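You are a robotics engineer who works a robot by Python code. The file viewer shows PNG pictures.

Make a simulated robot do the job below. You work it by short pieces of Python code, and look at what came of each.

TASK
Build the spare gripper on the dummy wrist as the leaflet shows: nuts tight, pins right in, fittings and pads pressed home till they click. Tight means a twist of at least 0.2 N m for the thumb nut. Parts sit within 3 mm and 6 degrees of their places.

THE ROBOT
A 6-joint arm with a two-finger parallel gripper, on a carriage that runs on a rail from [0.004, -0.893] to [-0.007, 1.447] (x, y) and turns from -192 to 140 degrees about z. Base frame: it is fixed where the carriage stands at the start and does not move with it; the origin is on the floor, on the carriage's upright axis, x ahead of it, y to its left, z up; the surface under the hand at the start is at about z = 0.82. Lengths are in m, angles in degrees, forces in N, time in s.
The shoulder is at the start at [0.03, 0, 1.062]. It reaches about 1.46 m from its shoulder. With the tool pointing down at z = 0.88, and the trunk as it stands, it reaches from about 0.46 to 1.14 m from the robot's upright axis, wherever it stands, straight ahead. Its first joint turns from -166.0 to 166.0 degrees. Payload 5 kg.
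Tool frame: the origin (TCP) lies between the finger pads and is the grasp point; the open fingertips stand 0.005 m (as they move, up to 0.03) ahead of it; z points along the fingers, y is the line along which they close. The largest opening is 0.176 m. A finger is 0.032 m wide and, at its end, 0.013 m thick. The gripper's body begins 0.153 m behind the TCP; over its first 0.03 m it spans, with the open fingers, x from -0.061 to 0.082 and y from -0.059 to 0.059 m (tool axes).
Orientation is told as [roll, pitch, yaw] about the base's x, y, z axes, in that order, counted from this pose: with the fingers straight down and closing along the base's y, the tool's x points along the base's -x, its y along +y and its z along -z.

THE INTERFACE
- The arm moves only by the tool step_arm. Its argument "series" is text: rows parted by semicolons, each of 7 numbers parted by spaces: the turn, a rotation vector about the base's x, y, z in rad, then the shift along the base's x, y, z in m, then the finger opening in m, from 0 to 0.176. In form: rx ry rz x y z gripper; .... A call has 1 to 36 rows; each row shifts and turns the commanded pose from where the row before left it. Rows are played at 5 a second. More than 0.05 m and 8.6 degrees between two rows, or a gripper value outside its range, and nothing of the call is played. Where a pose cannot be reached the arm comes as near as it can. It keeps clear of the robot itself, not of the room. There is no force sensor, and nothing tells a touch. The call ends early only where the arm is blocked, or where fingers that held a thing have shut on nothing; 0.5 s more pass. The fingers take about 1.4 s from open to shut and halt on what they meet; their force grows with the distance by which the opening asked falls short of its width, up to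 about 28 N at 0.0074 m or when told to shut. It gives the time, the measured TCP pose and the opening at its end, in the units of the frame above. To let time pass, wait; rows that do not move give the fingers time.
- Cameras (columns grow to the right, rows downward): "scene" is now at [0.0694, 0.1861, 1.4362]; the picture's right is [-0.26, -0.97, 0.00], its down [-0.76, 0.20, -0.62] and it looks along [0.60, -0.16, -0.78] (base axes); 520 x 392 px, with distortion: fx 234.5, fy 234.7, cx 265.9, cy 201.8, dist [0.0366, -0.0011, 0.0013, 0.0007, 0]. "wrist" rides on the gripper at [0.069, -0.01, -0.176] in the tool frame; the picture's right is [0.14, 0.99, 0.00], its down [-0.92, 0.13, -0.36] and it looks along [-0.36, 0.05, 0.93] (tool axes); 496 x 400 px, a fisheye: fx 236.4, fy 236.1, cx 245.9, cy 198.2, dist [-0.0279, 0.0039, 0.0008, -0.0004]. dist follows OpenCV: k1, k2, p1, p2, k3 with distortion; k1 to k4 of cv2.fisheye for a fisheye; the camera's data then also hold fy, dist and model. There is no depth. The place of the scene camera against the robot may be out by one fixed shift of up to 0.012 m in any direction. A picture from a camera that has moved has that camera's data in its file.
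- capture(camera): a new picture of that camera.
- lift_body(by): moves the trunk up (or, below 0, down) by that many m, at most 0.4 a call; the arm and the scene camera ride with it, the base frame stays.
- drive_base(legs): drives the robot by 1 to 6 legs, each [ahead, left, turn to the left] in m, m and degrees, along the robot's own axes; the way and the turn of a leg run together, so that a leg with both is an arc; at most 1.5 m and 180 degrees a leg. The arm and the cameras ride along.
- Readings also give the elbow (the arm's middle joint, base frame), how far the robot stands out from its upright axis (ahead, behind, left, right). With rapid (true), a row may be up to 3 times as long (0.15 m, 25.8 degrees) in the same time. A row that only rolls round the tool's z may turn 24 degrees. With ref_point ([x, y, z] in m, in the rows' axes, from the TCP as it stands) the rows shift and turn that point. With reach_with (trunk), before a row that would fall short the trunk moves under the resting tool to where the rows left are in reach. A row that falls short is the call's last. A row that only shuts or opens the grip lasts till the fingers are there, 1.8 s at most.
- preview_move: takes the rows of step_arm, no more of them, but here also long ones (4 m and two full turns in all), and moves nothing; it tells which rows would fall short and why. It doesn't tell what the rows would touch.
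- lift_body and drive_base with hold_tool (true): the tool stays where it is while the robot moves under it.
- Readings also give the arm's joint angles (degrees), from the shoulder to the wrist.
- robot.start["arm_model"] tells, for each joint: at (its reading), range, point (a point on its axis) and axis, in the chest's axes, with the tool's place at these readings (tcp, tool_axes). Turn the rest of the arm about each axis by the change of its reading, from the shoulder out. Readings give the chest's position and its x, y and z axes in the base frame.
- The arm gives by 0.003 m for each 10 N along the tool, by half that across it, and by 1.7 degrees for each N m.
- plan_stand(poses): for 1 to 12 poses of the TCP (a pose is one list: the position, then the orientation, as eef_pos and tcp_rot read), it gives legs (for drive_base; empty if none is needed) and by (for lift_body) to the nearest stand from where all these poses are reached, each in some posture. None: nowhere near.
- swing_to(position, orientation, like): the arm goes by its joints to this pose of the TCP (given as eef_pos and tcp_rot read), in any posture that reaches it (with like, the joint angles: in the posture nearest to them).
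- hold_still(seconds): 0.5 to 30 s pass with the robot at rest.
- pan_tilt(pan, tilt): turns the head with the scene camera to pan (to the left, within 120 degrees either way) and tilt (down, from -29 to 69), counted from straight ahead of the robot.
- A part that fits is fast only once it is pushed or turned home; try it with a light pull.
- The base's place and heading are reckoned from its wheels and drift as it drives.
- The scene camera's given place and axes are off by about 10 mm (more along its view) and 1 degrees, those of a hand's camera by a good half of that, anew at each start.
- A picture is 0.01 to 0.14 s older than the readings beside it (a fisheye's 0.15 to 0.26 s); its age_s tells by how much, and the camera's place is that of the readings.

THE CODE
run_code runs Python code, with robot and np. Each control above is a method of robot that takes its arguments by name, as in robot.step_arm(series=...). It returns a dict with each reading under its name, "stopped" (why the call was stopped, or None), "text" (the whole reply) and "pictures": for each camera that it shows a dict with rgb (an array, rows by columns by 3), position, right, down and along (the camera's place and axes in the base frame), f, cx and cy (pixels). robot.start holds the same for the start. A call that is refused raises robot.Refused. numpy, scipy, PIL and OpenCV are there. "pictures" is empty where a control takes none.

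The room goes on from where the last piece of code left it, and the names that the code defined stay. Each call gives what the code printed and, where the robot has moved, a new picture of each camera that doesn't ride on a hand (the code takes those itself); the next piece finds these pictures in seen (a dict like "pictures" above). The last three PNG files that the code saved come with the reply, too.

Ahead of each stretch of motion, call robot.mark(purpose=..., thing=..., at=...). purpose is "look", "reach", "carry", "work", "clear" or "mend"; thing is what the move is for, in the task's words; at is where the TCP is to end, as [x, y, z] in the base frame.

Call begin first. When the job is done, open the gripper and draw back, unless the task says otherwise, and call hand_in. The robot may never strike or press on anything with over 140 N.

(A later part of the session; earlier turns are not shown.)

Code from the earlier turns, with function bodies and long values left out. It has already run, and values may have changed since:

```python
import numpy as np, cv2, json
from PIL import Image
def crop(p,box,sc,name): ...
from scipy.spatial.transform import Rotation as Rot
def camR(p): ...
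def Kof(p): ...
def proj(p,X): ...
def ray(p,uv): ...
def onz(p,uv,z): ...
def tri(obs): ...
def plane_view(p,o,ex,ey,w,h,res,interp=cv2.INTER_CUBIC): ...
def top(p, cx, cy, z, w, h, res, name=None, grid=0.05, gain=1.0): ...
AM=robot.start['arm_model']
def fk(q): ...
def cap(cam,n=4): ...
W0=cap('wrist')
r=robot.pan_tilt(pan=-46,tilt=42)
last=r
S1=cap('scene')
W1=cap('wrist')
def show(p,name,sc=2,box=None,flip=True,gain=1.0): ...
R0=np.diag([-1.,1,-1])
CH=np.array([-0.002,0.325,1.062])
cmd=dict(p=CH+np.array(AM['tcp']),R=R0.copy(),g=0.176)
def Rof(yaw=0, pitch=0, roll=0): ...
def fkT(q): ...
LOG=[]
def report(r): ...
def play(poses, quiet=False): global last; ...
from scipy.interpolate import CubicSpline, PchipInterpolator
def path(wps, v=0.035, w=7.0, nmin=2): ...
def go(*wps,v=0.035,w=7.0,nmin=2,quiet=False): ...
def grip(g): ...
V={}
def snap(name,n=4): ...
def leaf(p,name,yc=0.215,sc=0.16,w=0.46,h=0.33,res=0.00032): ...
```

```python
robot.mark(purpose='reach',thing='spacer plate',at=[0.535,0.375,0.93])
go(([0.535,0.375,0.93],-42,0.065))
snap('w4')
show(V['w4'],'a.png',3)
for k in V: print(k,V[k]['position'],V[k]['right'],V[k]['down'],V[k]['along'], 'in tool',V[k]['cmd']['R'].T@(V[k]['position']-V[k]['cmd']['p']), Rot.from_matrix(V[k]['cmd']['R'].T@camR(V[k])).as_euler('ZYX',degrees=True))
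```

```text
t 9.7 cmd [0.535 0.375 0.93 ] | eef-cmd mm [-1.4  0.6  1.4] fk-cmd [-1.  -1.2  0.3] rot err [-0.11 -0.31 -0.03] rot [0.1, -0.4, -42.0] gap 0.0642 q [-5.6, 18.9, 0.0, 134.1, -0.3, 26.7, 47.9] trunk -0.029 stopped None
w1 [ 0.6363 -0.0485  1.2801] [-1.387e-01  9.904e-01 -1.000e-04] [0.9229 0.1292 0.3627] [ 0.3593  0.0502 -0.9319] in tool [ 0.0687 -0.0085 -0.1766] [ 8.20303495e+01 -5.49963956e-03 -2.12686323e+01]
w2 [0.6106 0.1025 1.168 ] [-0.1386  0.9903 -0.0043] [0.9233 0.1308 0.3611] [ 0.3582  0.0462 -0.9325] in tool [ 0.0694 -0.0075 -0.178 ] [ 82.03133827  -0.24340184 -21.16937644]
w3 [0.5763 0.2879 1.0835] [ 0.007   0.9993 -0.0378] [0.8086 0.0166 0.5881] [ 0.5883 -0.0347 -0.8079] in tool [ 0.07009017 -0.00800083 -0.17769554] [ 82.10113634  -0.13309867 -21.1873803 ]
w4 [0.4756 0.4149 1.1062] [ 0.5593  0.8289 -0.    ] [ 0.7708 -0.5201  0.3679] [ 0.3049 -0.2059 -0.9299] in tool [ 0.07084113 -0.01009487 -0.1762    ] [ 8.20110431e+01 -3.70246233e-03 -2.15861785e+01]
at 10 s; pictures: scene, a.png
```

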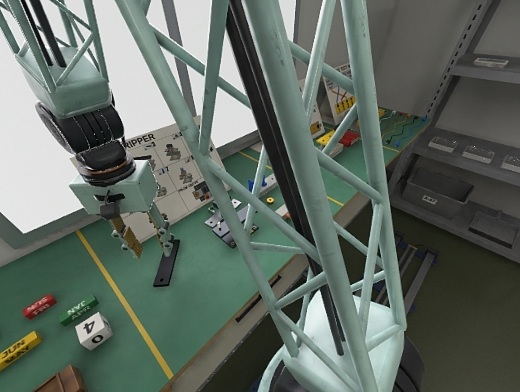

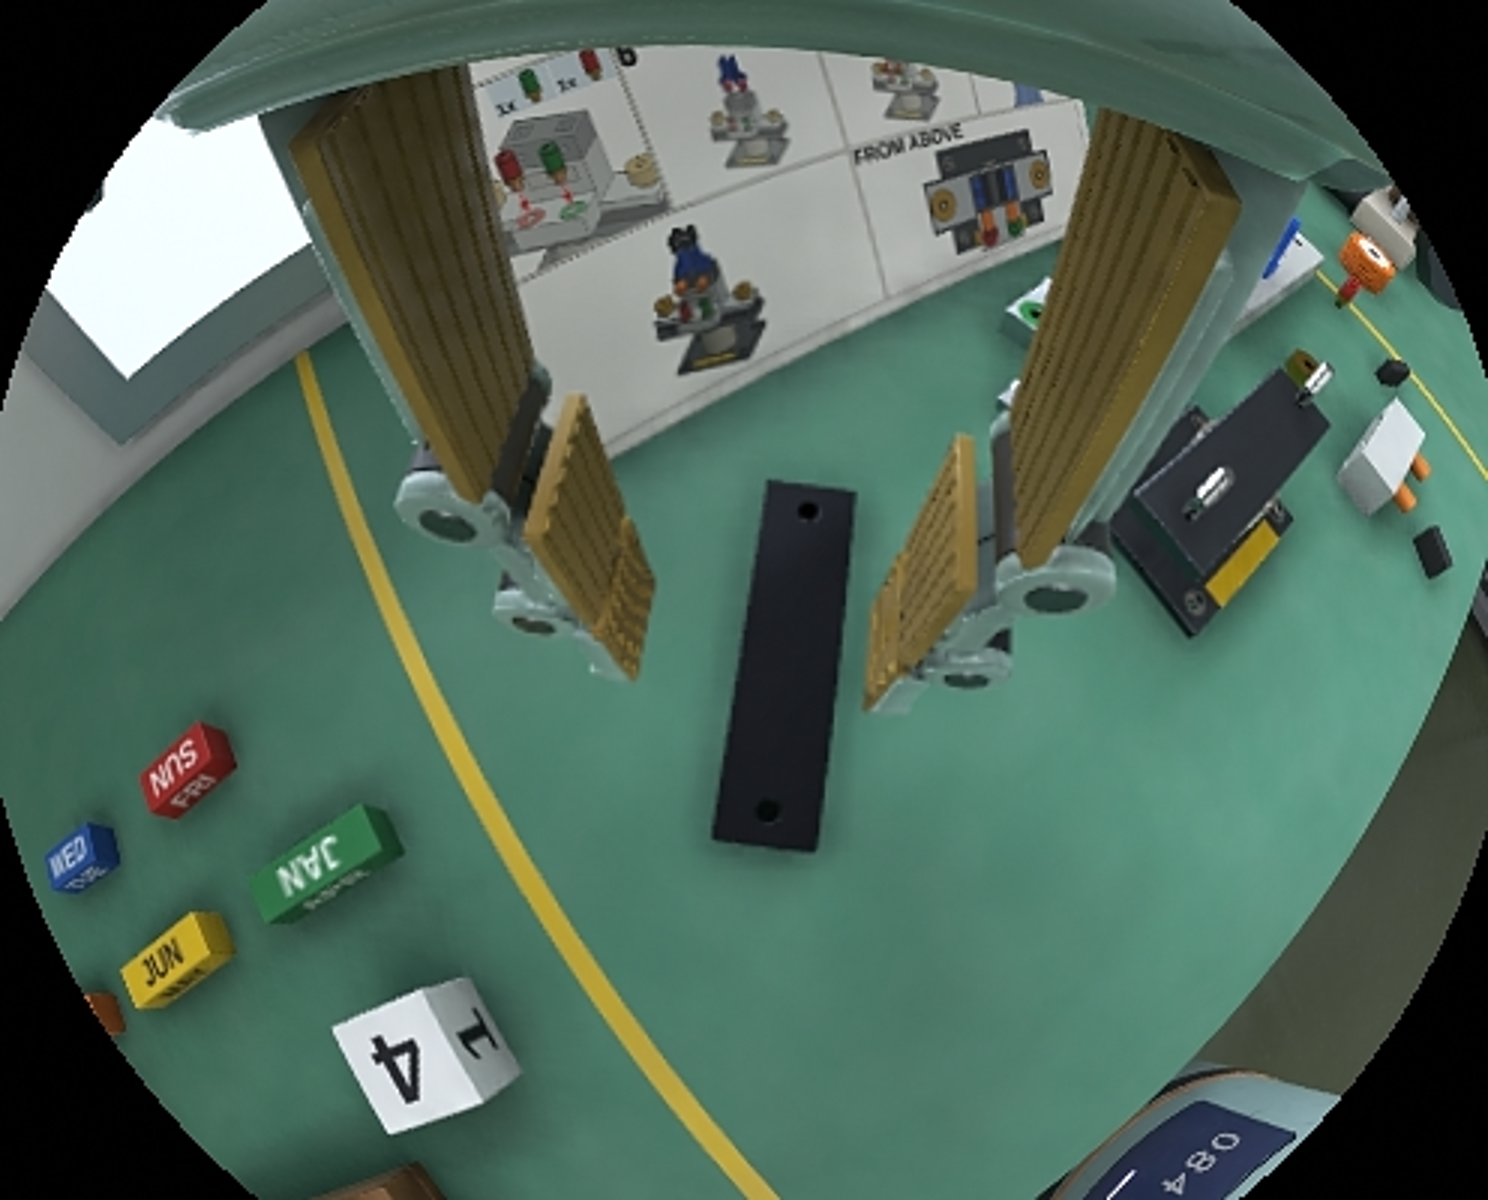

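```python
from scipy.optimize import least_squares
from scipy.sparse import lil_matrix
def U(X,Y,sc=3): return np.array([496-(X+0.5)/sc-0.5,400-(Y+0.5)/sc-0.5])
OBS={}
def add(view,sc,**kw):
    for k,xy in kw.items(): OBS.setdefault(k,{})[view]=(U(*xy,sc),0.6)
add('w1',2.5,gp=(396,709),rp=(438,711),bhR=(501,765),shF=(222,688),scFL=(328,815),scFR=(438,847),rh3=(759,824),rh4=(817,825),nutA=(609,906),nutB=(905,771),gtop=(734,764),lBR=(596,676))
add('w2',3,gp=(697,848),rp=(773,848),bhL=(598,926),bhR=(874,926),shF=(349,831),shN=(213,944),scFL=(562,1037),scFR=(766,1071),rh3=(1226,958),rh4=(1284,950),nutA=(1039,1114),nutB=(1355,869),gtop=(1204,877),lBR=(1006,772),lBL=(262,665))
add('w3',3,gp=(1155,901),rp=(1217,876),bhL=(1066,1037),shF=(669,1026),scFL=(1052,1186),scFR=(1256,1114),lBL=(441,806),lBR=(1331,757))
add('w4',3,shF=(808,510),shN=(767,811))
T_NOM=np.array([0.069,-0.010,-0.176]); R_NOM=Rot.from_euler('ZYX',[82.04,0,-21.25],degrees=True).as_matrix()
HE=np.zeros(6); PT={}
def toolpose_given(p):
    Rt=camR(p['given'])@R_NOM.T; return p['given']['position']-Rt@T_NOM,Rt
def setcam(p,he,dv):
    pt,Rt=toolpose_given(p)
    Rt2=Rot.from_rotvec(dv[3:]).as_matrix()@Rt; pt=pt+dv[:3]
    Rc=Rt2@Rot.from_rotvec(he[3:]).as_matrix()@R_NOM
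    p['position']=pt+Rt2@(T_NOM+he[:3]); p['right'],p['down'],p['along']=Rc.T; p['tp']=pt; p['tR']=Rt2; p['dv']=np.array(dv)
def toolcam(p=None,he=None):
    he=HE if he is None else he
    q=dict(V['w1'] if p is None else p); Rc=Rot.from_rotvec(he[3:]).as_matrix()@R_NOM
    q['position']=T_NOM+he[:3]; q['right'],q['down'],q['along']=Rc.T; return q
EXTRA=[]
def BA(sp=0.0007,sr=0.08,verbose=True):
    global HE
    names=[k for k in OBS if len(OBS[k])>=2]; views=list(V)
    for v in views: setcam(V[v],HE,V[v].get('dv',np.zeros(6)))
    for k in names:
        if k not in PT: PT[k]=tri([(V[v],o[0]) for v,o in OBS[k].items()])[0]
    x0=np.r_[HE,np.concatenate([V[v]['dv'] for v in views]),np.concatenate([PT[k] for k in names])]
    nv=len(views); per={v:[(i,OBS[k][v]) for i,k in enumerate(names) if v in OBS[k]] for v in views}
    idx={v:np.array([i for i,_ in per[v]],int) for v in views}; uv={v:np.array([o[0] for _,o in per[v]]).reshape(-1,2) for v in views}; sg={v:np.array([o[1] for _,o in per[v]]).reshape(-1,1) for v in views}
    def res(x):
        he=x[:6]; P=x[6+6*nv:].reshape(-1,3); out=[he[:3]/0.004,he[3:]/np.radians(0.5)]
        for f_ in EXTRA: out.append(f_(he))
        for j,v in enumerate(views):
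            dv=x[6+6*j:12+6*j]; setcam(V[v],he,dv); out+=[dv[:3]/sp,dv[3:]/np.radians(sr)]
            if len(idx[v]):
                e=(proj(V[v],P[idx[v]])-uv[v])/sg[v]; n2=(e**2).sum(1,keepdims=True)+1e-12
                out.append((e*np.sqrt(4*np.log1p(n2/4)/n2)).ravel())
        return np.concatenate(out)
    m=len(res(x0)); S=lil_matrix((m,len(x0)),dtype=int); S[:,:6]=1; r0=6+sum(len(f_(HE)) for f_ in EXTRA)
    for j,v in enumerate(views):
        S[r0:r0+6+2*len(idx[v]),6+6*j:12+6*j]=1; r0+=6
        for i in idx[v]: S[r0:r0+2,6+6*nv+3*i:9+6*nv+3*i]=1; r0+=2
    from scipy.optimize._numdiff import approx_derivative, group_columns
    S=S.tocsr(); g=group_columns(S); x=x0; lam=1e-3
    for it in range(25):
        r_=res(x); J=approx_derivative(res,x,method='2-point',abs_step=1e-7,sparsity=(S,g),f0=r_); H=(J.T@J).toarray(); b=J.T@r_
        while True:
            dx=-np.linalg.solve(H+lam*np.diag(np.diag(H)),b)
            if (res(x+dx)**2).sum()<=(r_**2).sum() or lam>1e3: break
            lam*=10
        lam=max(lam/30,1e-10); x=x+dx
        if np.abs(dx).max()<1e-5 and it>3: break
    res(x); HE=x[:6]; C=np.sqrt(np.diag(np.linalg.inv(H)))
    for i,k in enumerate(names): PT[k]=x[6+6*nv+3*i:9+6*nv+3*i]
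    print('HE mm',np.round(HE[:3]*1e3,2),'deg',np.round(np.degrees(HE[3:]),2),'sd',np.round(C[:3]*1e3,2),np.round(np.degrees(C[3:6]),2))
    for v in (views if verbose is True else views[-verbose:] if verbose else []):
        p=V[v]; e=(proj(p,[PT[names[i]] for i in idx[v]])-uv[v]) if len(idx[v]) else np.zeros((1,2))
        print(v,len(idx[v]),'med px %.2f'%np.median(np.linalg.norm(e,axis=1)),'dv',np.round(p['dv'][:3]*1e3,1),np.round(np.degrees(p['dv'][3:]),2),'tcp-cmd',np.round((p['tp']-p['cmd']['p'])*1e3,1),np.round(Rot.from_matrix(p['tR']@p['cmd']['R'].T).as_rotvec(degrees=True),2))
BA()
for k in PT: print(k,np.round(PT[k],4))
show(V['w4'],'a.png',8,(150,140,350,280))
show(V['w1'],'b.png',10,(70,145,160,265)); show(V['w1'],'c.png',10,(330,175,430,300))
```

```text
HE mm [-3.53  0.19  5.33] deg [-0.3   0.03  0.32] sd [2.82 2.75 3.11] [0.27 0.4  0.3 ]
w1 12 med px 0.21 dv [-0.   0.4 -0. ] [0.02 0.   0.01] tcp-cmd [0.3 1.9 0.6] [ 0.02 -0.02  0.02]
w2 15 med px 0.16 dv [-0.5 -0.8  0.1] [-0.04  0.01 -0.02] tcp-cmd [-1.   0.9  2. ] [-0.29  0.06 -0.01]
w3 8 med px 0.27 dv [ 0.8  0.8 -0.1] [ 0.03 -0.02  0.02] tcp-cmd [-0.6  2.5  1.1] [-0.09  0.04 -0.08]
w4 2 med px 0.21 dv [-0.3 -0.3  0. ] [-0.01  0.01 -0.  ] tcp-cmd [-0.8  0.3  0.7] [-0.2  -0.27  0.03]
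gp [0.6172 0.1259 0.8412]
rp [0.6222 0.0921 0.8412]
bhR [0.5905 0.0402 0.8291]
shF [0.5882 0.307  0.8317]
scFL [0.5136 0.1764 0.8322]
scFR [0.5139 0.0802 0.8316]
rh3 [ 0.5723 -0.1527  0.8466]
rh4 [ 0.5727 -0.1969  0.8479]
nutA [ 0.4952 -0.0544  0.8404]
nutB [ 0.6147 -0.2699  0.8387]
gtop [ 0.617  -0.1271  0.8533]
lBR [ 0.6703 -0.0198  0.8284]
bhL [0.5722 0.1669 0.8309]
shN [0.4933 0.395  0.8313]
lBL [0.6649 0.3983 0.83  ]
at 10 s; pictures: a.png, b.png, c.png
```

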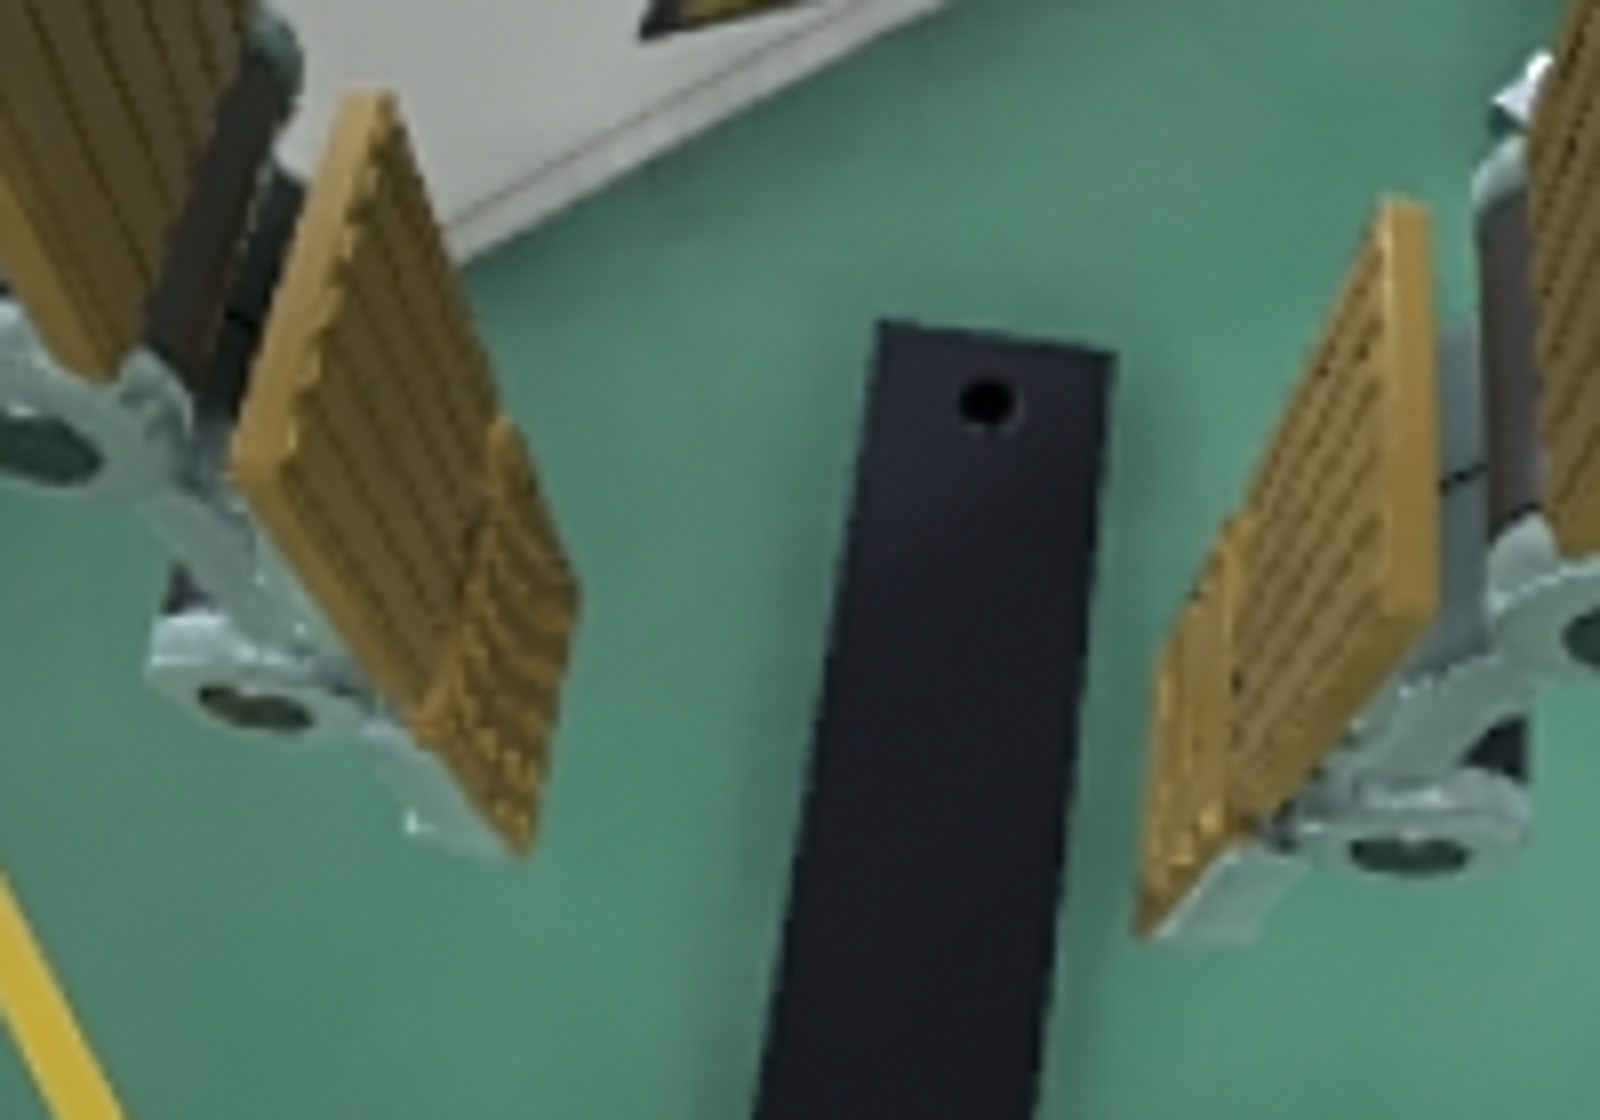

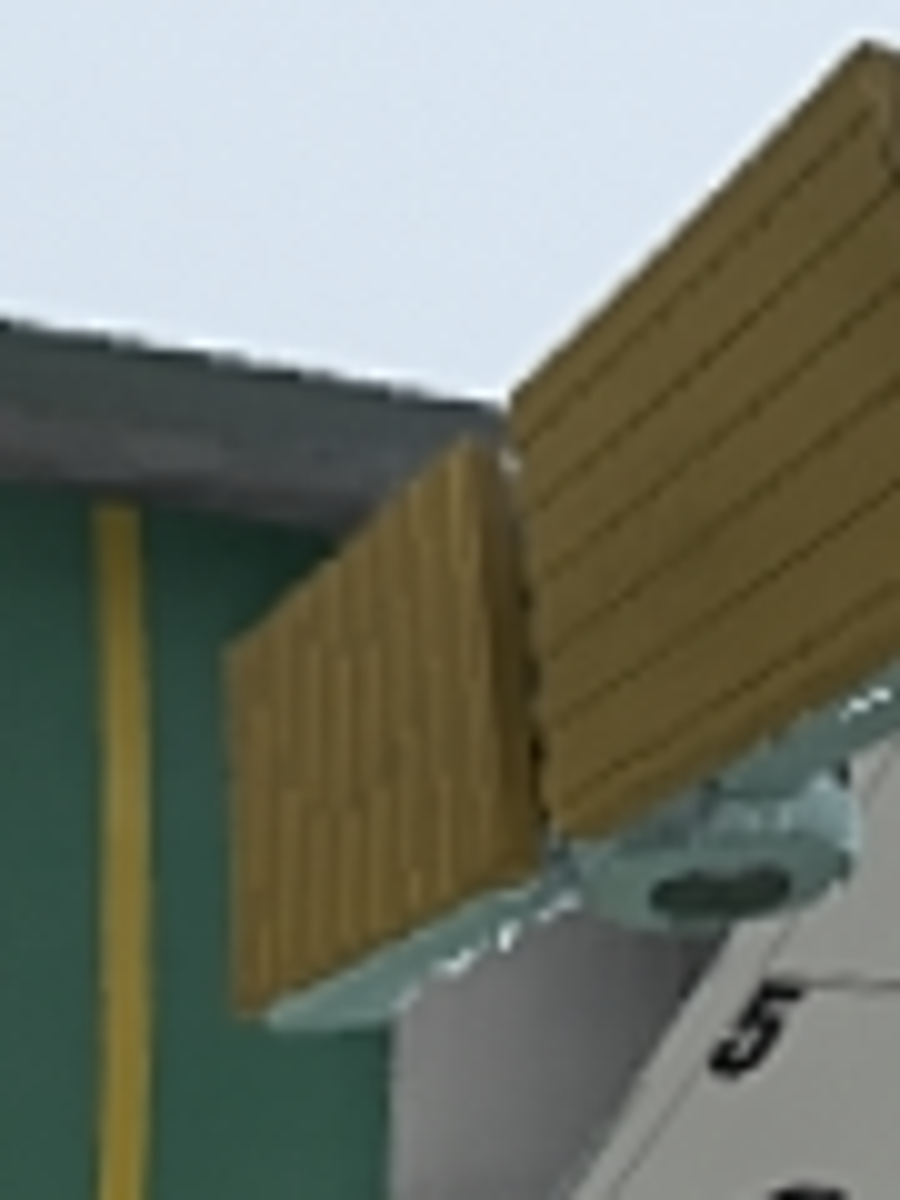

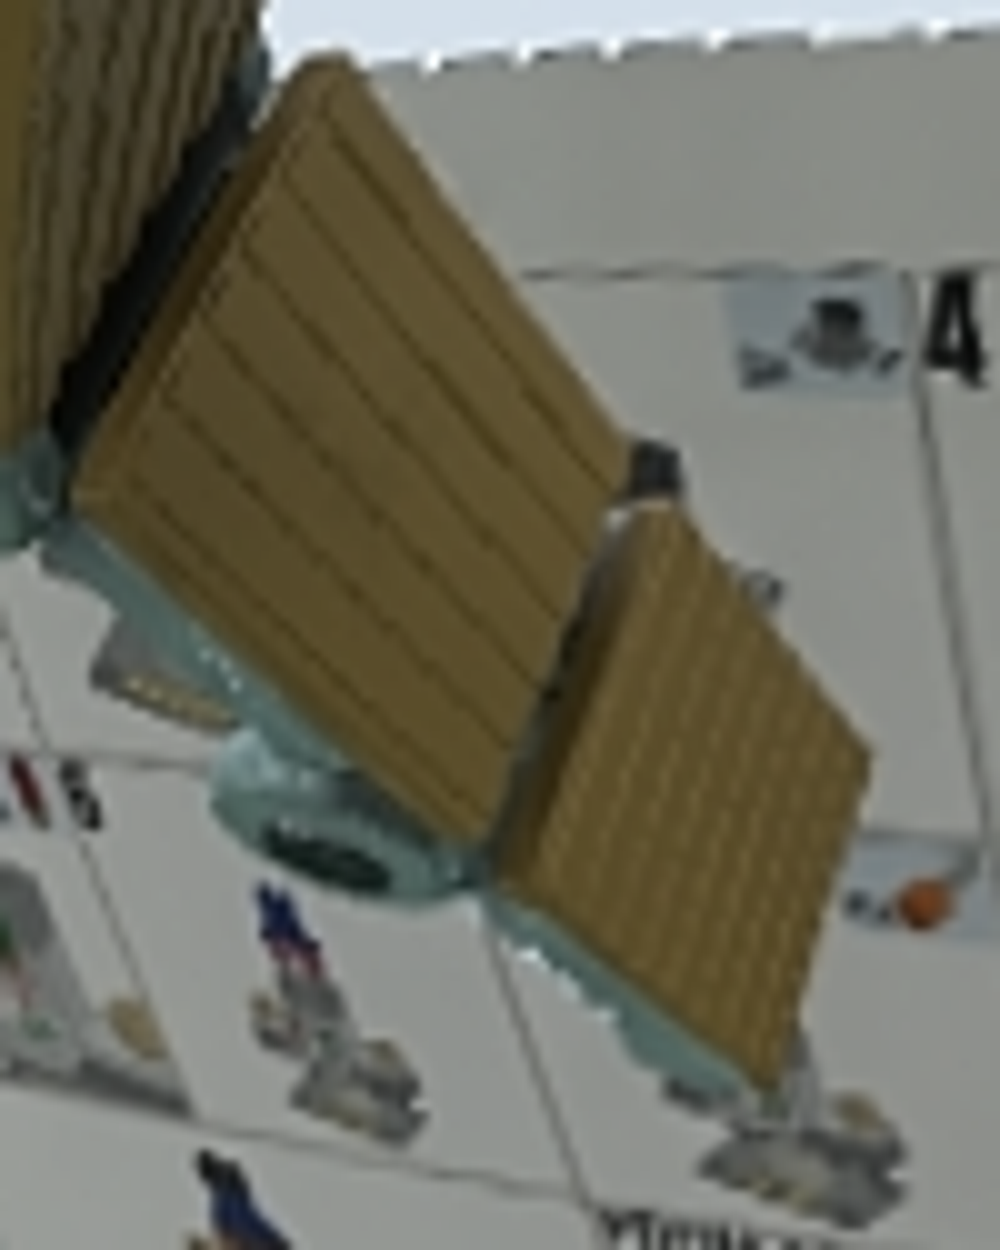

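```python
def C(box,sc,X,Y): return np.array([box[2]-(X+0.5)/sc-0.5,box[3]-(Y+0.5)/sc-0.5])
b4=(150,140,350,280); bR=(70,145,160,265); bL=(330,175,430,300)
# order: (+x,+y),(-x,+y),(+x,-y),(-x,-y)
FING={'tip65':[C(b4,8,528,858),C(b4,8,582,592),C(b4,8,1135,937),C(b4,8,1153,665)],
'dis65':[C(b4,8,440,725),C(b4,8,510,422),C(b4,8,1220,845),C(b4,8,1228,525)],
'mid65':[C(b4,8,275,470),C(b4,8,392,92),C(b4,8,1385,615),C(b4,8,1382,200)],
'tip176':[C(bL,10,775,1100),C(bL,10,872,755),C(bR,10,235,1015),C(bR,10,226,657)],
'dis176':[C(bL,10,528,895),C(bL,10,675,505),C(bR,10,505,870),C(bR,10,470,440)]}
SG=np.array([[1,1,1],[-1,1,1],[1,-1,1],[-1,-1,1]])
def rf(x):
    q=toolcam(he=x[:6]); out=[x[:3]/0.004,x[3:6]/np.radians(0.5)]
    for i,k in enumerate(FING): out.append((proj(q,SG*x[6+3*i:9+3*i])-np.array(FING[k])).ravel()/0.6); out.append([(x[6+3*i]-0.016)/0.0005])
    return np.concatenate(out)
s_=least_squares(rf,np.r_[np.zeros(6),np.tile([0.016,0.04,0.0],5)],x_scale=1e-3)
print(np.round(s_.x[:3]*1e3,2),np.round(np.degrees(s_.x[3:6]),2),s_.cost, np.round(np.sqrt(np.diag(np.linalg.inv(s_.jac.T@s_.jac)))[:6]*1e3,1))
for i,k in enumerate(FING): print(k,np.round(s_.x[6+3*i:9+3*i]*1e3,1))
q=toolcam()
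for k in FING:
    d=ray(q,FING[k]); t=(SG[:,0]*0.016-q['position'][0])/d[:,0]; print(k,np.round((q['position']+d*t[:,None])*1e3,1).tolist())
```

```text
[-3.74  2.19 -0.  ] [-0.33 -0.24  0.23] 14.972863130886624 [1.3 0.5 4.  2.5 7.1 1.8]
tip65 [16.1 33.4 24.2]
dis65 [ 15.8  35.2 -16.1]
mid65 [ 16.   36.1 -68.8]
tip176 [16.1 90.9 -0.8]
dis176 [ 16.2  92.3 -42.7]
tip65 [[16.0, 32.2, 34.6], [-16.0, 31.3, 32.0], [16.0, -36.8, 35.2], [-16.0, -35.9, 33.0]]
dis65 [[16.0, 33.1, -11.4], [-16.0, 33.3, -9.9], [16.0, -38.7, -4.7], [-16.0, -37.3, -6.0]]
mid65 [[16.0, 34.3, -62.6], [-16.0, 34.3, -62.2], [16.0, -39.0, -60.7], [-16.0, -38.5, -62.1]]
tip176 [[16.0, 91.8, 10.8], [-16.0, 89.8, 6.3], [16.0, -94.7, 8.0], [-16.0, -94.1, 7.2]]
dis176 [[16.0, 92.7, -33.5], [-16.0, 90.7, -35.6], [16.0, -96.1, -34.8], [-16.0, -95.4, -36.2]]
at 10 s; pictures: none, as the robot has not moved
```

```python
def rf2(x): return np.r_[rf(x)[6:],(x[6+9+2]-0.005)/0.0008,x[:3]/0.04,x[3:6]/np.radians(5)]
s_=least_squares(rf2,s_.x,x_scale=1e-3); Cf=np.linalg.inv(s_.jac.T@s_.jac)[:6,:6]; Lf=np.linalg.cholesky(np.linalg.inv(Cf)).T; hef=s_.x[:6].copy()
EXTRA[:]=[lambda he:Lf@(he-hef)]
def gray(im): return cv2.cvtColor(im,cv2.COLOR_RGB2GRAY).astype(np.float32)
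def match(ref,p,X,ex,ey,size,search=0.006,res=0.0003):
    a=plane_view(ref,X,ex,ey,size+1e-9,size+1e-9,res).astype(np.float32); n=int(search/res); S=size+2*n*res+1e-9
    b=plane_view(p,X,ex,ey,S,S,res).astype(np.float32)
    if a.std()<4: return None,0
    m=cv2.matchTemplate(b,a,cv2.TM_CCOEFF_NORMED); j,i=np.unravel_index(m.argmax(),m.shape)
    if not(0<i<m.shape[1]-1 and 0<j<m.shape[0]-1): return None,0
    di=0.5*(m[j,i-1]-m[j,i+1])/(m[j,i-1]-2*m[j,i]+m[j,i+1]-1e-12); dj=0.5*(m[j-1,i]-m[j+1,i])/(m[j-1,i]-2*m[j,i]+m[j+1,i]-1e-12)
    return np.array(X)+(i+di-(b.shape[1]-a.shape[1])/2)*res*np.array(ex)+(j+dj-(b.shape[0]-a.shape[0])/2)*res*np.array(ey),m[j,i]
PL={}
def inview(p,X,m=10):
    u=proj(p,X)[0]; return m<u[0]<496-m and m<u[1]<400-m and np.hypot(u[0]-246,u[1]-198)<250-m
def track(name,X,ex,ey,size,ref,views=None,thr=0.85,search=0.006):
    if name not in PL:
        if not inview(V[ref],X): return
        PL[name]=(np.array(ex),np.array(ey),size,ref,proj(V[ref],X)[0]); OBS[name]={ref:(PL[name][4],0.35)}
    ex,ey,size,ref,uv=PL[name]; n=np.cross(ex,ey); d=ray(V[ref],uv)[0]; X=V[ref]['position']+d*((np.array(X)-V[ref]['position'])@n)/(d@n)
    for v in (views or V):
        if v==ref or not inview(V[v],X): continue
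        Y,sc=match(V[ref],V[v],X,ex,ey,size,search)
        if sc>thr: OBS[name][v]=(proj(V[v],Y)[0],0.35)
        else: OBS[name].pop(v,None)
BA()
add('w2',3,lnutL=(697,672),lnutR=(903,695),ln4=(1085,272)); add('w3',3,lnutR=(1286,685),lg5=(574,521)); add('w4',3,lnutL=(943,205),lnutR=(1040,175),lg5=(572,209)); add('w1',2.5,lnutL=(390,607),lnutR=(506,624))
BA()
L=np.array([PT[k] for k in('lBR','lBL','lnutL','lnutR','lg5')]); print(L)
c_=L.mean(0); n_=np.linalg.svd(L-c_)[2][2]; print(n_,(L-c_)@n_)
lex=PT['lBR']-PT['lBL']; lex-=n_*(lex@n_); lex/=np.linalg.norm(lex); ley=np.cross(n_,lex); ley*=-np.sign(ley[2])
for k in('lnutL','lnutR','lg5','ln4'): OBS.pop(k); PT.pop(k,None)
def onplane(p,uv,c,n): d=ray(p,uv)[0]; return p['position']+d*((c-p['position'])@n)/(d@n)
for i,xy in enumerate([(578,318),(676,315),(735,315),(510,425),(570,440),(574,521),(515,508),(890,395),(885,545),(715,620),(655,695),(772,718),(700,700),(700,775),(1025,335),(840,470),(930,495),(535,340),(1070,340)]):
    track('L%d'%i,onplane(V['w3'],U(*xy),c_,n_),lex,ley,0.021,'w3')
for i,xy in enumerate([(697,672),(903,695),(770,720),(822,725),(965,515),(1090,452),(808,410),(860,412),(685,455),(590,585),(755,605),(967,220),(1085,280),(893,148),(1155,210),(715,625),(900,650)]):
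    track('M%d'%i,onplane(V['w2'],U(*xy),c_,n_),lex,ley,0.024,'w2')
EX=[0,-1,0];EY=[-1,0,0]
for k,sz in [('gp',0.021),('rp',0.021),('scFL',0.015),('scFR',0.015)]: track(k,PT[k],EX,EY,sz,'w2',thr=0.6)
BA()
for k in PT:
    if k[0] not in 'LM': print(k,np.round(PT[k],4),len(OBS[k]))
# yellow tape: centre y as a function of the assumed height
def tape(p,x,y,z):
    im=plane_view(p,[x,y,z],[0,1,0],[1,0,0],0.06,0.03,0.0003).astype(float); s=(im[...,0]-im[...,2]).mean(0); s=np.clip(s-np.median(s)-0.2*(s.max()-np.median(s)),0,None)
    return y+((s*np.arange(len(s))).sum()/s.sum()-len(s)/2)*0.0003
for z in (0.82,0.825):
    print(z,[round(tape(V[v],0.6,0.495,z),4) for v in V],[round(tape(V[v],0.65,-0.24,z),4) for v in ('w1','w2')])
top(V['w4'],0.54,0.35,0.831,0.2,0.2,0.0002,'a.png',0.02,1.6)
show(V['w2'],'b.png',8,(200,0,360,80)); show(V['w4'],'c.png',10,(40,180,135,295))
```

```text
HE mm [-4.07  2.19  5.89] deg [-0.35 -0.16  0.25] sd [1.   0.45 2.03] [0.13 0.29 0.1 ]
w1 12 med px 0.21 dv [-0.   0.5 -0. ] [0.03 0.   0.01] tcp-cmd [0.3 2.  0.6] [ 0.03 -0.02  0.02]
w2 15 med px 0.15 dv [-0.3 -0.8  0.2] [-0.04  0.01 -0.03] tcp-cmd [-0.8  0.9  2.1] [-0.29  0.05 -0.02]
w3 8 med px 0.24 dv [ 0.7  0.6 -0.1] [ 0.03 -0.01  0.01] tcp-cmd [-0.6  2.3  1.1] [-0.09  0.04 -0.08]
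w4 2 med px 0.25 dv [-0.4 -0.3 -0. ] [-0.01  0.01 -0.  ] tcp-cmd [-1.   0.3  0.6] [-0.2  -0.27  0.02]
HE mm [-3.96  2.15  6.09] deg [-0.36 -0.21  0.24] sd [0.87 0.43 1.97] [0.12 0.24 0.09]
w1 14 med px 0.24 dv [-0.1  0.4 -0.1] [0.03 0.01 0.  ] tcp-cmd [0.2 1.9 0.6] [ 0.03 -0.01  0.01]
w2 17 med px 0.19 dv [-0.3 -0.9  0.3] [-0.04  0.01 -0.03] tcp-cmd [-0.8  0.9  2.2] [-0.29  0.05 -0.02]
w3 10 med px 0.23 dv [ 0.8  0.8 -0.2] [ 0.04 -0.01  0.02] tcp-cmd [-0.6  2.5  1.1] [-0.08  0.05 -0.08]
w4 5 med px 0.27 dv [-0.4 -0.3 -0. ] [-0.02  0.01  0.01] tcp-cmd [-0.9  0.3  0.6] [-0.21 -0.27  0.04]
[[ 0.67245161 -0.01727648  0.82858876]
 [ 0.66641435  0.39986484  0.83061531]
 [ 0.69382719  0.13743173  0.86870575]
 [ 0.69481765  0.04728832  0.86975433]
 [ 0.72495843  0.3359507   0.92583137]]
[-0.85744085 -0.01353913  0.5144044 ] [-0.00042539  0.00014594 -0.00021194  0.00069865 -0.00020725]
HE mm [-4.01  2.24  6.46] deg [-0.34 -0.24  0.24] sd [0.76 0.37 1.82] [0.1  0.16 0.09]
w1 41 med px 0.09 dv [-0.3  0.3 -0.4] [0.04 0.02 0.02] tcp-cmd [0.1 1.8 0.2] [ 0.03 -0.    0.02]
w2 39 med px 0.07 dv [-0.2 -0.9  0.6] [-0.08  0.02 -0.02] tcp-cmd [-0.8  0.9  2.5] [-0.33  0.06 -0.01]
w3 31 med px 0.06 dv [ 1.   1.  -0.4] [ 0.05 -0.01  0.02] tcp-cmd [-0.4  2.7  0.9] [-0.07  0.05 -0.08]
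w4 26 med px 0.08 dv [-0.5 -0.4  0.3] [-0.02 -0.02 -0.01] tcp-cmd [-1.   0.2  0.9] [-0.21 -0.29  0.02]
gp [0.6196 0.1279 0.8402] 4
rp [0.6246 0.0941 0.8404] 3
bhR [0.5928 0.0423 0.8284] 2
shF [0.5904 0.3084 0.8325] 4
scFL [0.5141 0.1796 0.8255] 2
scFR [0.5166 0.0822 0.8321] 2
rh3 [ 0.575  -0.1501  0.8465] 2
rh4 [ 0.5753 -0.1941  0.8479] 2
nutA [ 0.4978 -0.0523  0.8395] 2
nutB [ 0.6174 -0.2664  0.8392] 2
gtop [ 0.6194 -0.1245  0.8533] 2
lBR [ 0.6728 -0.0176  0.8279] 3
bhL [0.5746 0.169  0.8298] 2
shN [0.4959 0.3954 0.8316] 2
lBL [0.6668 0.4    0.8301] 2
0.82 [np.float64(0.4939), np.float64(0.4948), np.float64(0.4924), np.float64(0.4914)] [np.float64(-0.2351), np.float64(-0.2354)]
0.825 [np.float64(0.4879), np.float64(0.4891), np.float64(0.4885), np.float64(0.49)] [np.float64(-0.233), np.float64(-0.2305)]
at 10 s; pictures: a.png, b.png, c.png
```

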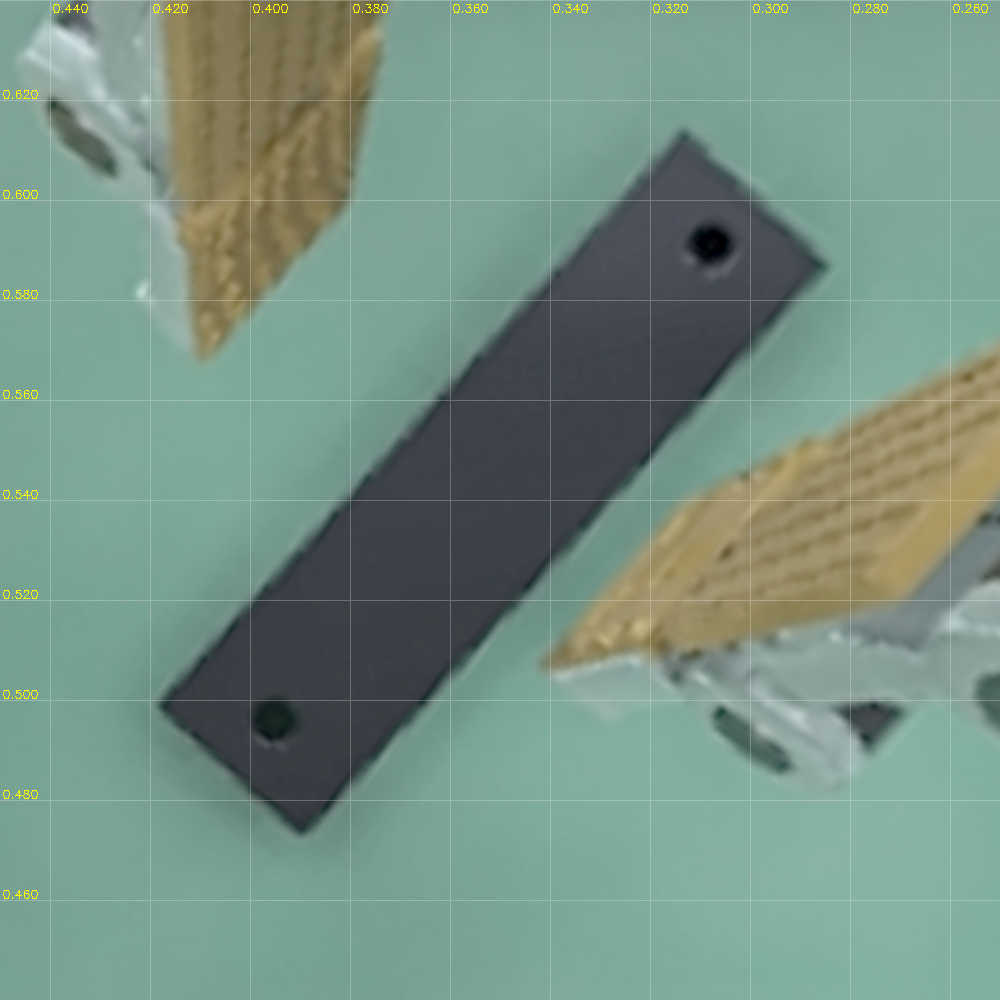

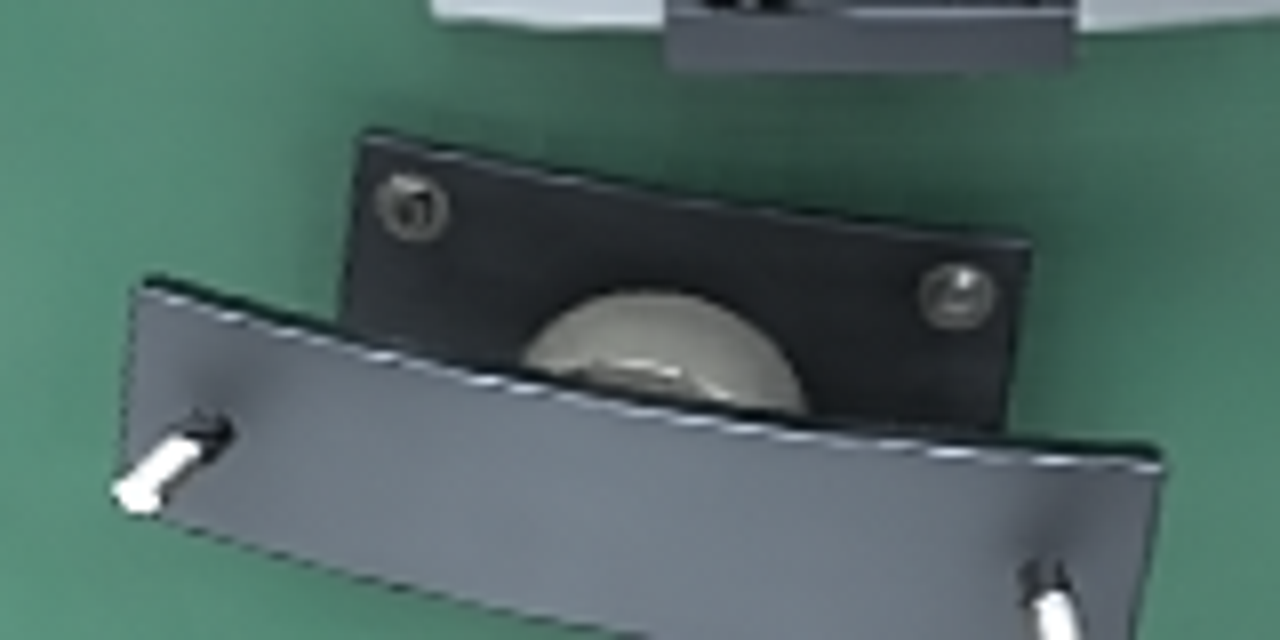

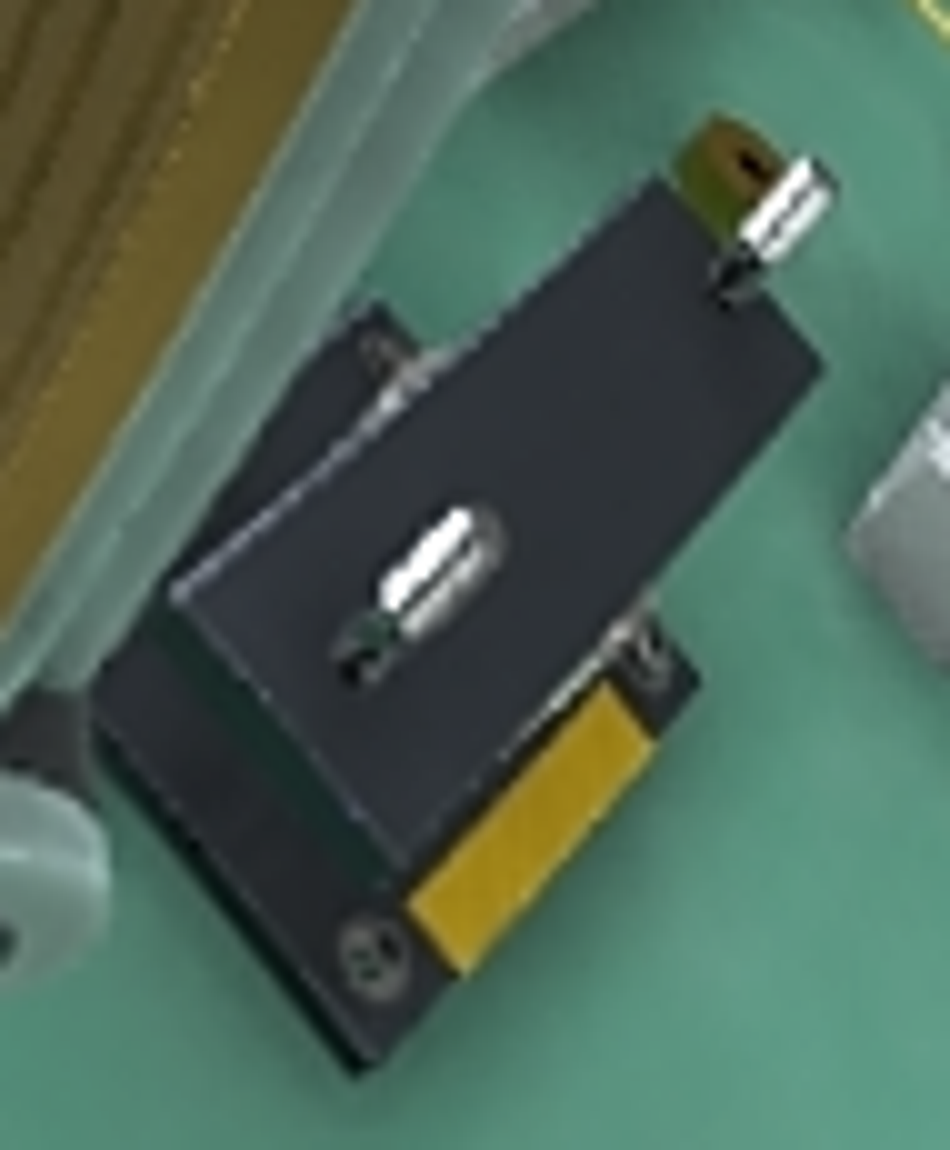

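```python
def addc(view,box,sc,sig=0.5,**kw):
    for k,xy in kw.items(): OBS.setdefault(k,{})[view]=(C(box,sc,*xy),sig)
for k in('scFL','scFR'): PL.pop(k); OBS.pop(k); PT.pop(k)
OBS['gp'].pop('w4',None)
add('w1',2.5,scFL=(328,815),scFR=(438,847),fFL=(262,822),fFR=(457,884),fNR=(453,936),stL=(256,859),stR=(418,920)); add('w3',3,scFL=(1052,1186),scFR=(1256,1114))
addc('w2',(200,0,360,80),8,scFL=(411,206),scFR=(957,296),fFL=(135,285),fFR=(1165,468),stL=(135,492),sbL=(213,432),sbR=(1045,580))
addc('w4',(40,180,135,295),10,fFL=(170,595),fNL=(410,868),fNR=(826,365),fFR=(655,178),stL=(482,530),sbL=(358,665),stR=(815,180),sbR=(733,285),nutA=(752,162),scNL=(373,957),yNL=(464,976),yFL=(408,908),yNR=(657,740))
BA()
def pts(*ks):
    for k in (ks or PT):
        if k in PT and (ks or k[0] not in 'LM'): print(k,np.round(PT[k],4),len(OBS[k]),'max px %.2f'%max(np.linalg.norm(proj(V[v],PT[k])[0]-o[0]) for v,o in OBS[k].items()))
pts()
robot.mark(purpose='reach',thing='spacer plate',at=[0.544,0.3515,0.854])
go(([0.544,0.3515,0.88],-42.6,0.06),([0.544,0.3515,0.854],None,None),v=0.02)
snap('w5'); show(V['w5'],'a.png',3)
```

```text
HE mm [-4.16  2.23  6.33] deg [-0.34 -0.18  0.25] sd [0.75 0.37 1.81] [0.1  0.16 0.08]
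w1 46 med px 0.11 dv [-0.2  0.3 -0.4] [ 0.03  0.03 -0.  ] tcp-cmd [0.1 1.8 0.2] [0.03 0.01 0.01]
w2 44 med px 0.08 dv [-0.2 -0.8  0.5] [-0.08  0.   -0.02] tcp-cmd [-0.8  0.9  2.4] [-0.33  0.05 -0.01]
w3 33 med px 0.07 dv [ 0.9  1.  -0.4] [ 0.05 -0.    0.01] tcp-cmd [-0.4  2.7  0.9] [-0.06  0.05 -0.09]
w4 33 med px 0.09 dv [-0.5 -0.5  0.3] [-0.02 -0.03  0.01] tcp-cmd [-1.1  0.1  0.9] [-0.21 -0.31  0.04]
gp [0.6194 0.128  0.8401] 3 max px 0.11
rp [0.6244 0.0942 0.8404] 3 max px 0.03
bhR [0.5926 0.0424 0.8286] 2 max px 0.09
shF [0.5903 0.3085 0.8327] 4 max px 0.26
rh3 [ 0.5747 -0.1501  0.8466] 2 max px 0.23
rh4 [ 0.5751 -0.194   0.848 ] 2 max px 0.13
nutA [ 0.4979 -0.052   0.8411] 3 max px 0.26
nutB [ 0.6171 -0.2664  0.8393] 2 max px 0.33
gtop [ 0.6192 -0.1245  0.8534] 2 max px 0.25
lBR [ 0.6725 -0.0175  0.8279] 3 max px 0.54
bhL [0.5744 0.169  0.8298] 2 max px 0.23
shN [0.4958 0.3955 0.8318] 2 max px 0.23
lBL [0.6667 0.4002 0.8298] 2 max px 0.18
scFL [0.5158 0.1784 0.8311] 3 max px 0.52
scFR [0.5161 0.0821 0.8302] 3 max px 0.28
fFL [0.5042 0.2097 0.882 ] 3 max px 0.49
fFR [0.5044 0.0507 0.8811] 3 max px 0.84
fNR [0.4627 0.0493 0.8811] 2 max px 0.54
stL [0.4831 0.1942 0.9153] 3 max px 1.59
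stR [0.4837 0.0653 0.9137] 2 max px 0.19
sbL [0.4824 0.1938 0.8837] 2 max px 0.03
sbR [0.4838 0.066  0.8865] 2 max px 0.89
t 11.2 cmd [0.544  0.3515 0.854 ] | eef-cmd mm [-0.6  0.6  3.4] fk-cmd [-0.5  0.   2.9] rot err [ 0.26 -0.79  0.24] rot [0.8, -0.3, -42.3] gap 0.0607 q [-2.8, 26.2, 0.0, 136.3, 0.8, 16.7, 44.4] trunk -0.029 stopped None
at 11 s; pictures: scene, a.png
```

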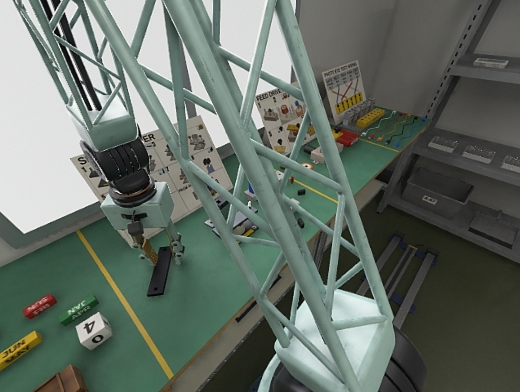

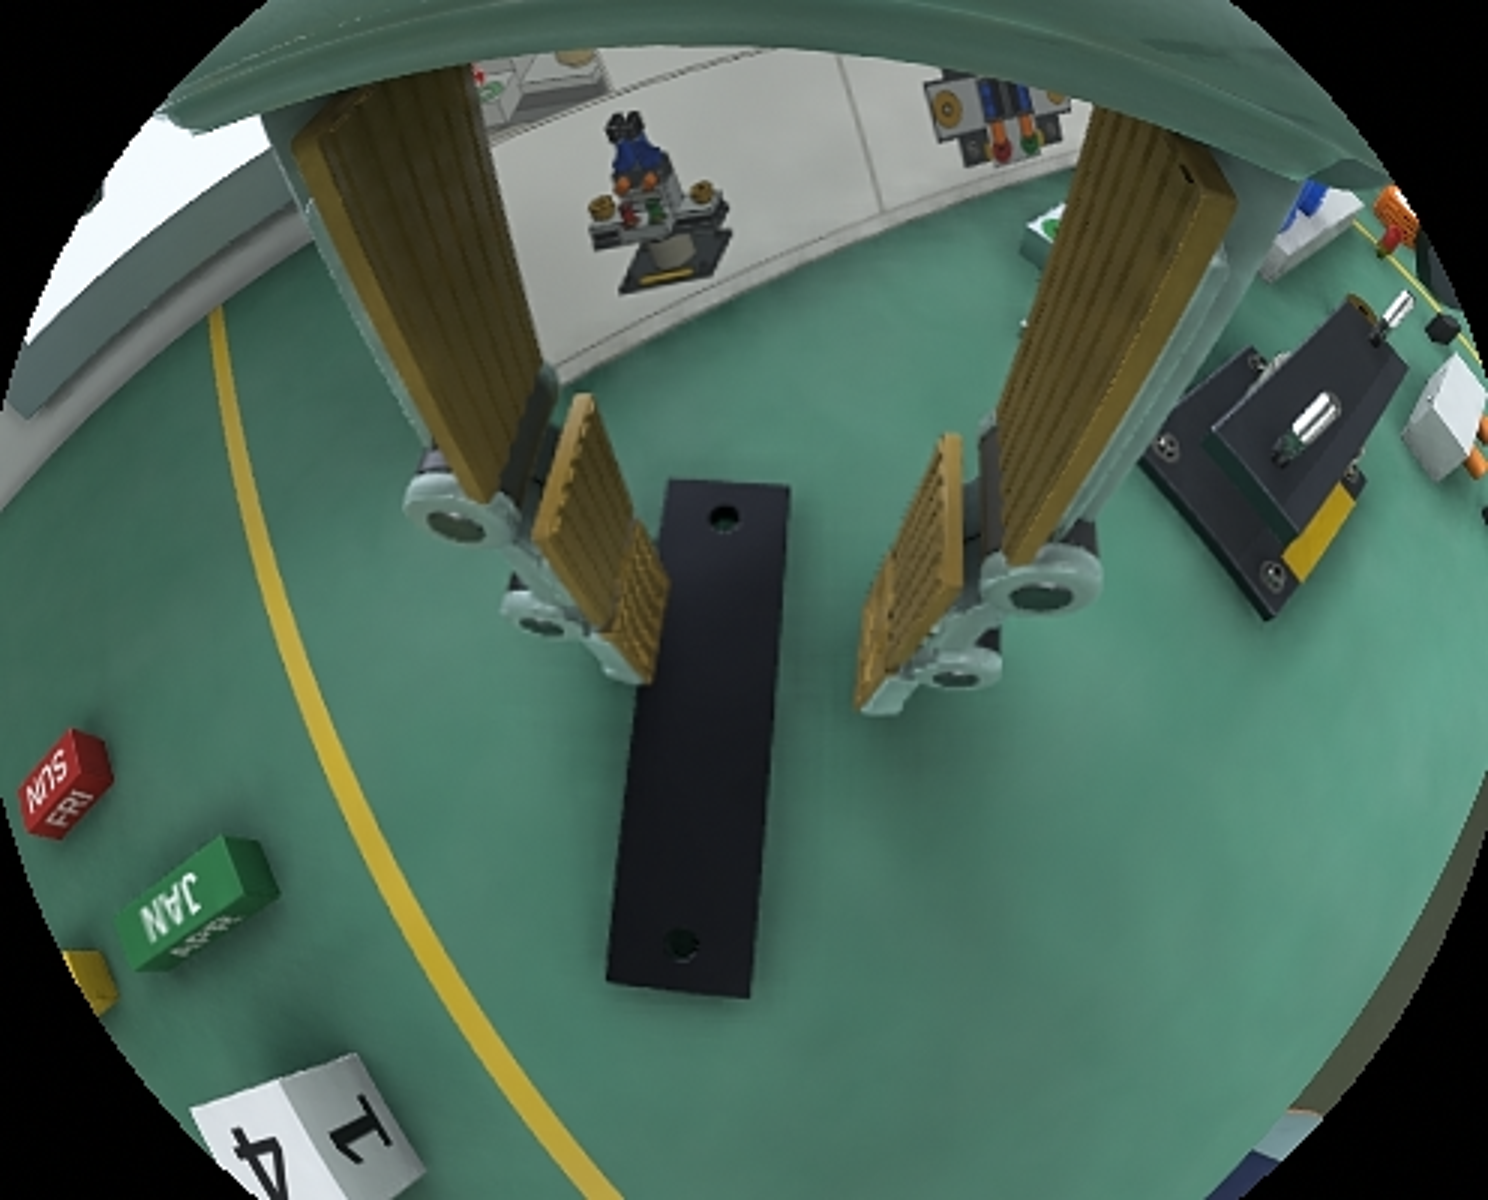

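```python
def retrack(v,thr=0.85,search=0.006):
    setcam(V[v],HE,V[v].get('dv',np.zeros(6)))
    for k in PL:
        if k in PT: track(k,PT[k],None,None,None,None,[v],thr,search)
retrack('w5')
add('w5',3,scFL=(1167,446),scNL=(1273,576),fFL=(1211,432),fNR=(1408,367),yNL=(1301,583),yFL=(1282,558),yNR=(1355,503))
BA(verbose=2)
print(onz(V['w5'],[U(724,519),U(682,944)],0.831))
print(onz(S1,[(172,245),(162,281)],0.831), onz(seen['scene'],[(163,254),(156,290)],0.831))
S5=cap('scene')
print(S1['position'],S5['position'],S1['along'],S5['along'])
a=np.hstack([S1['rgb'][170:320,90:230],S5['rgb'][170:320,90:230]]); show({'rgb':a},'a.png',5,flip=False)
top(V['w5'],0.54,0.35,0.831,0.2,0.2,0.0002,'b.png',0.02,1.6)
show(V['w5'],'c.png',8,(150,140,350,280))
```

```text
HE mm [-4.42  2.18  7.64] deg [-0.38 -0.25  0.26] sd [0.7  0.36 1.71] [0.1  0.14 0.08]
w4 37 med px 0.10 dv [-0.1 -0.   0.4] [ 0.03 -0.08 -0.02] tcp-cmd [-0.6  0.6  1. ] [-0.16 -0.36  0.01]
w5 15 med px 0.16 dv [-0.6 -0.8 -0.5] [-0.05  0.07  0.02] tcp-cmd [-0.4  1.5  3.4] [ 0.33 -0.8   0.26]
[[0.58275124 0.33814662 0.831     ]
 [0.4841474  0.41858278 0.831     ]]
[[0.60274358 0.33082256 0.831     ]
 [0.50756034 0.41495074 0.831     ]] [[0.59139549 0.36836032 0.831     ]
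 [0.49452056 0.43956382 0.831     ]]
[0.0502 0.4611 1.4522] [0.0501 0.4614 1.4524] [ 0.5158 -0.5335 -0.6703] [ 0.516  -0.5335 -0.6702]
at 11 s; pictures: a.png, b.png, c.png
```

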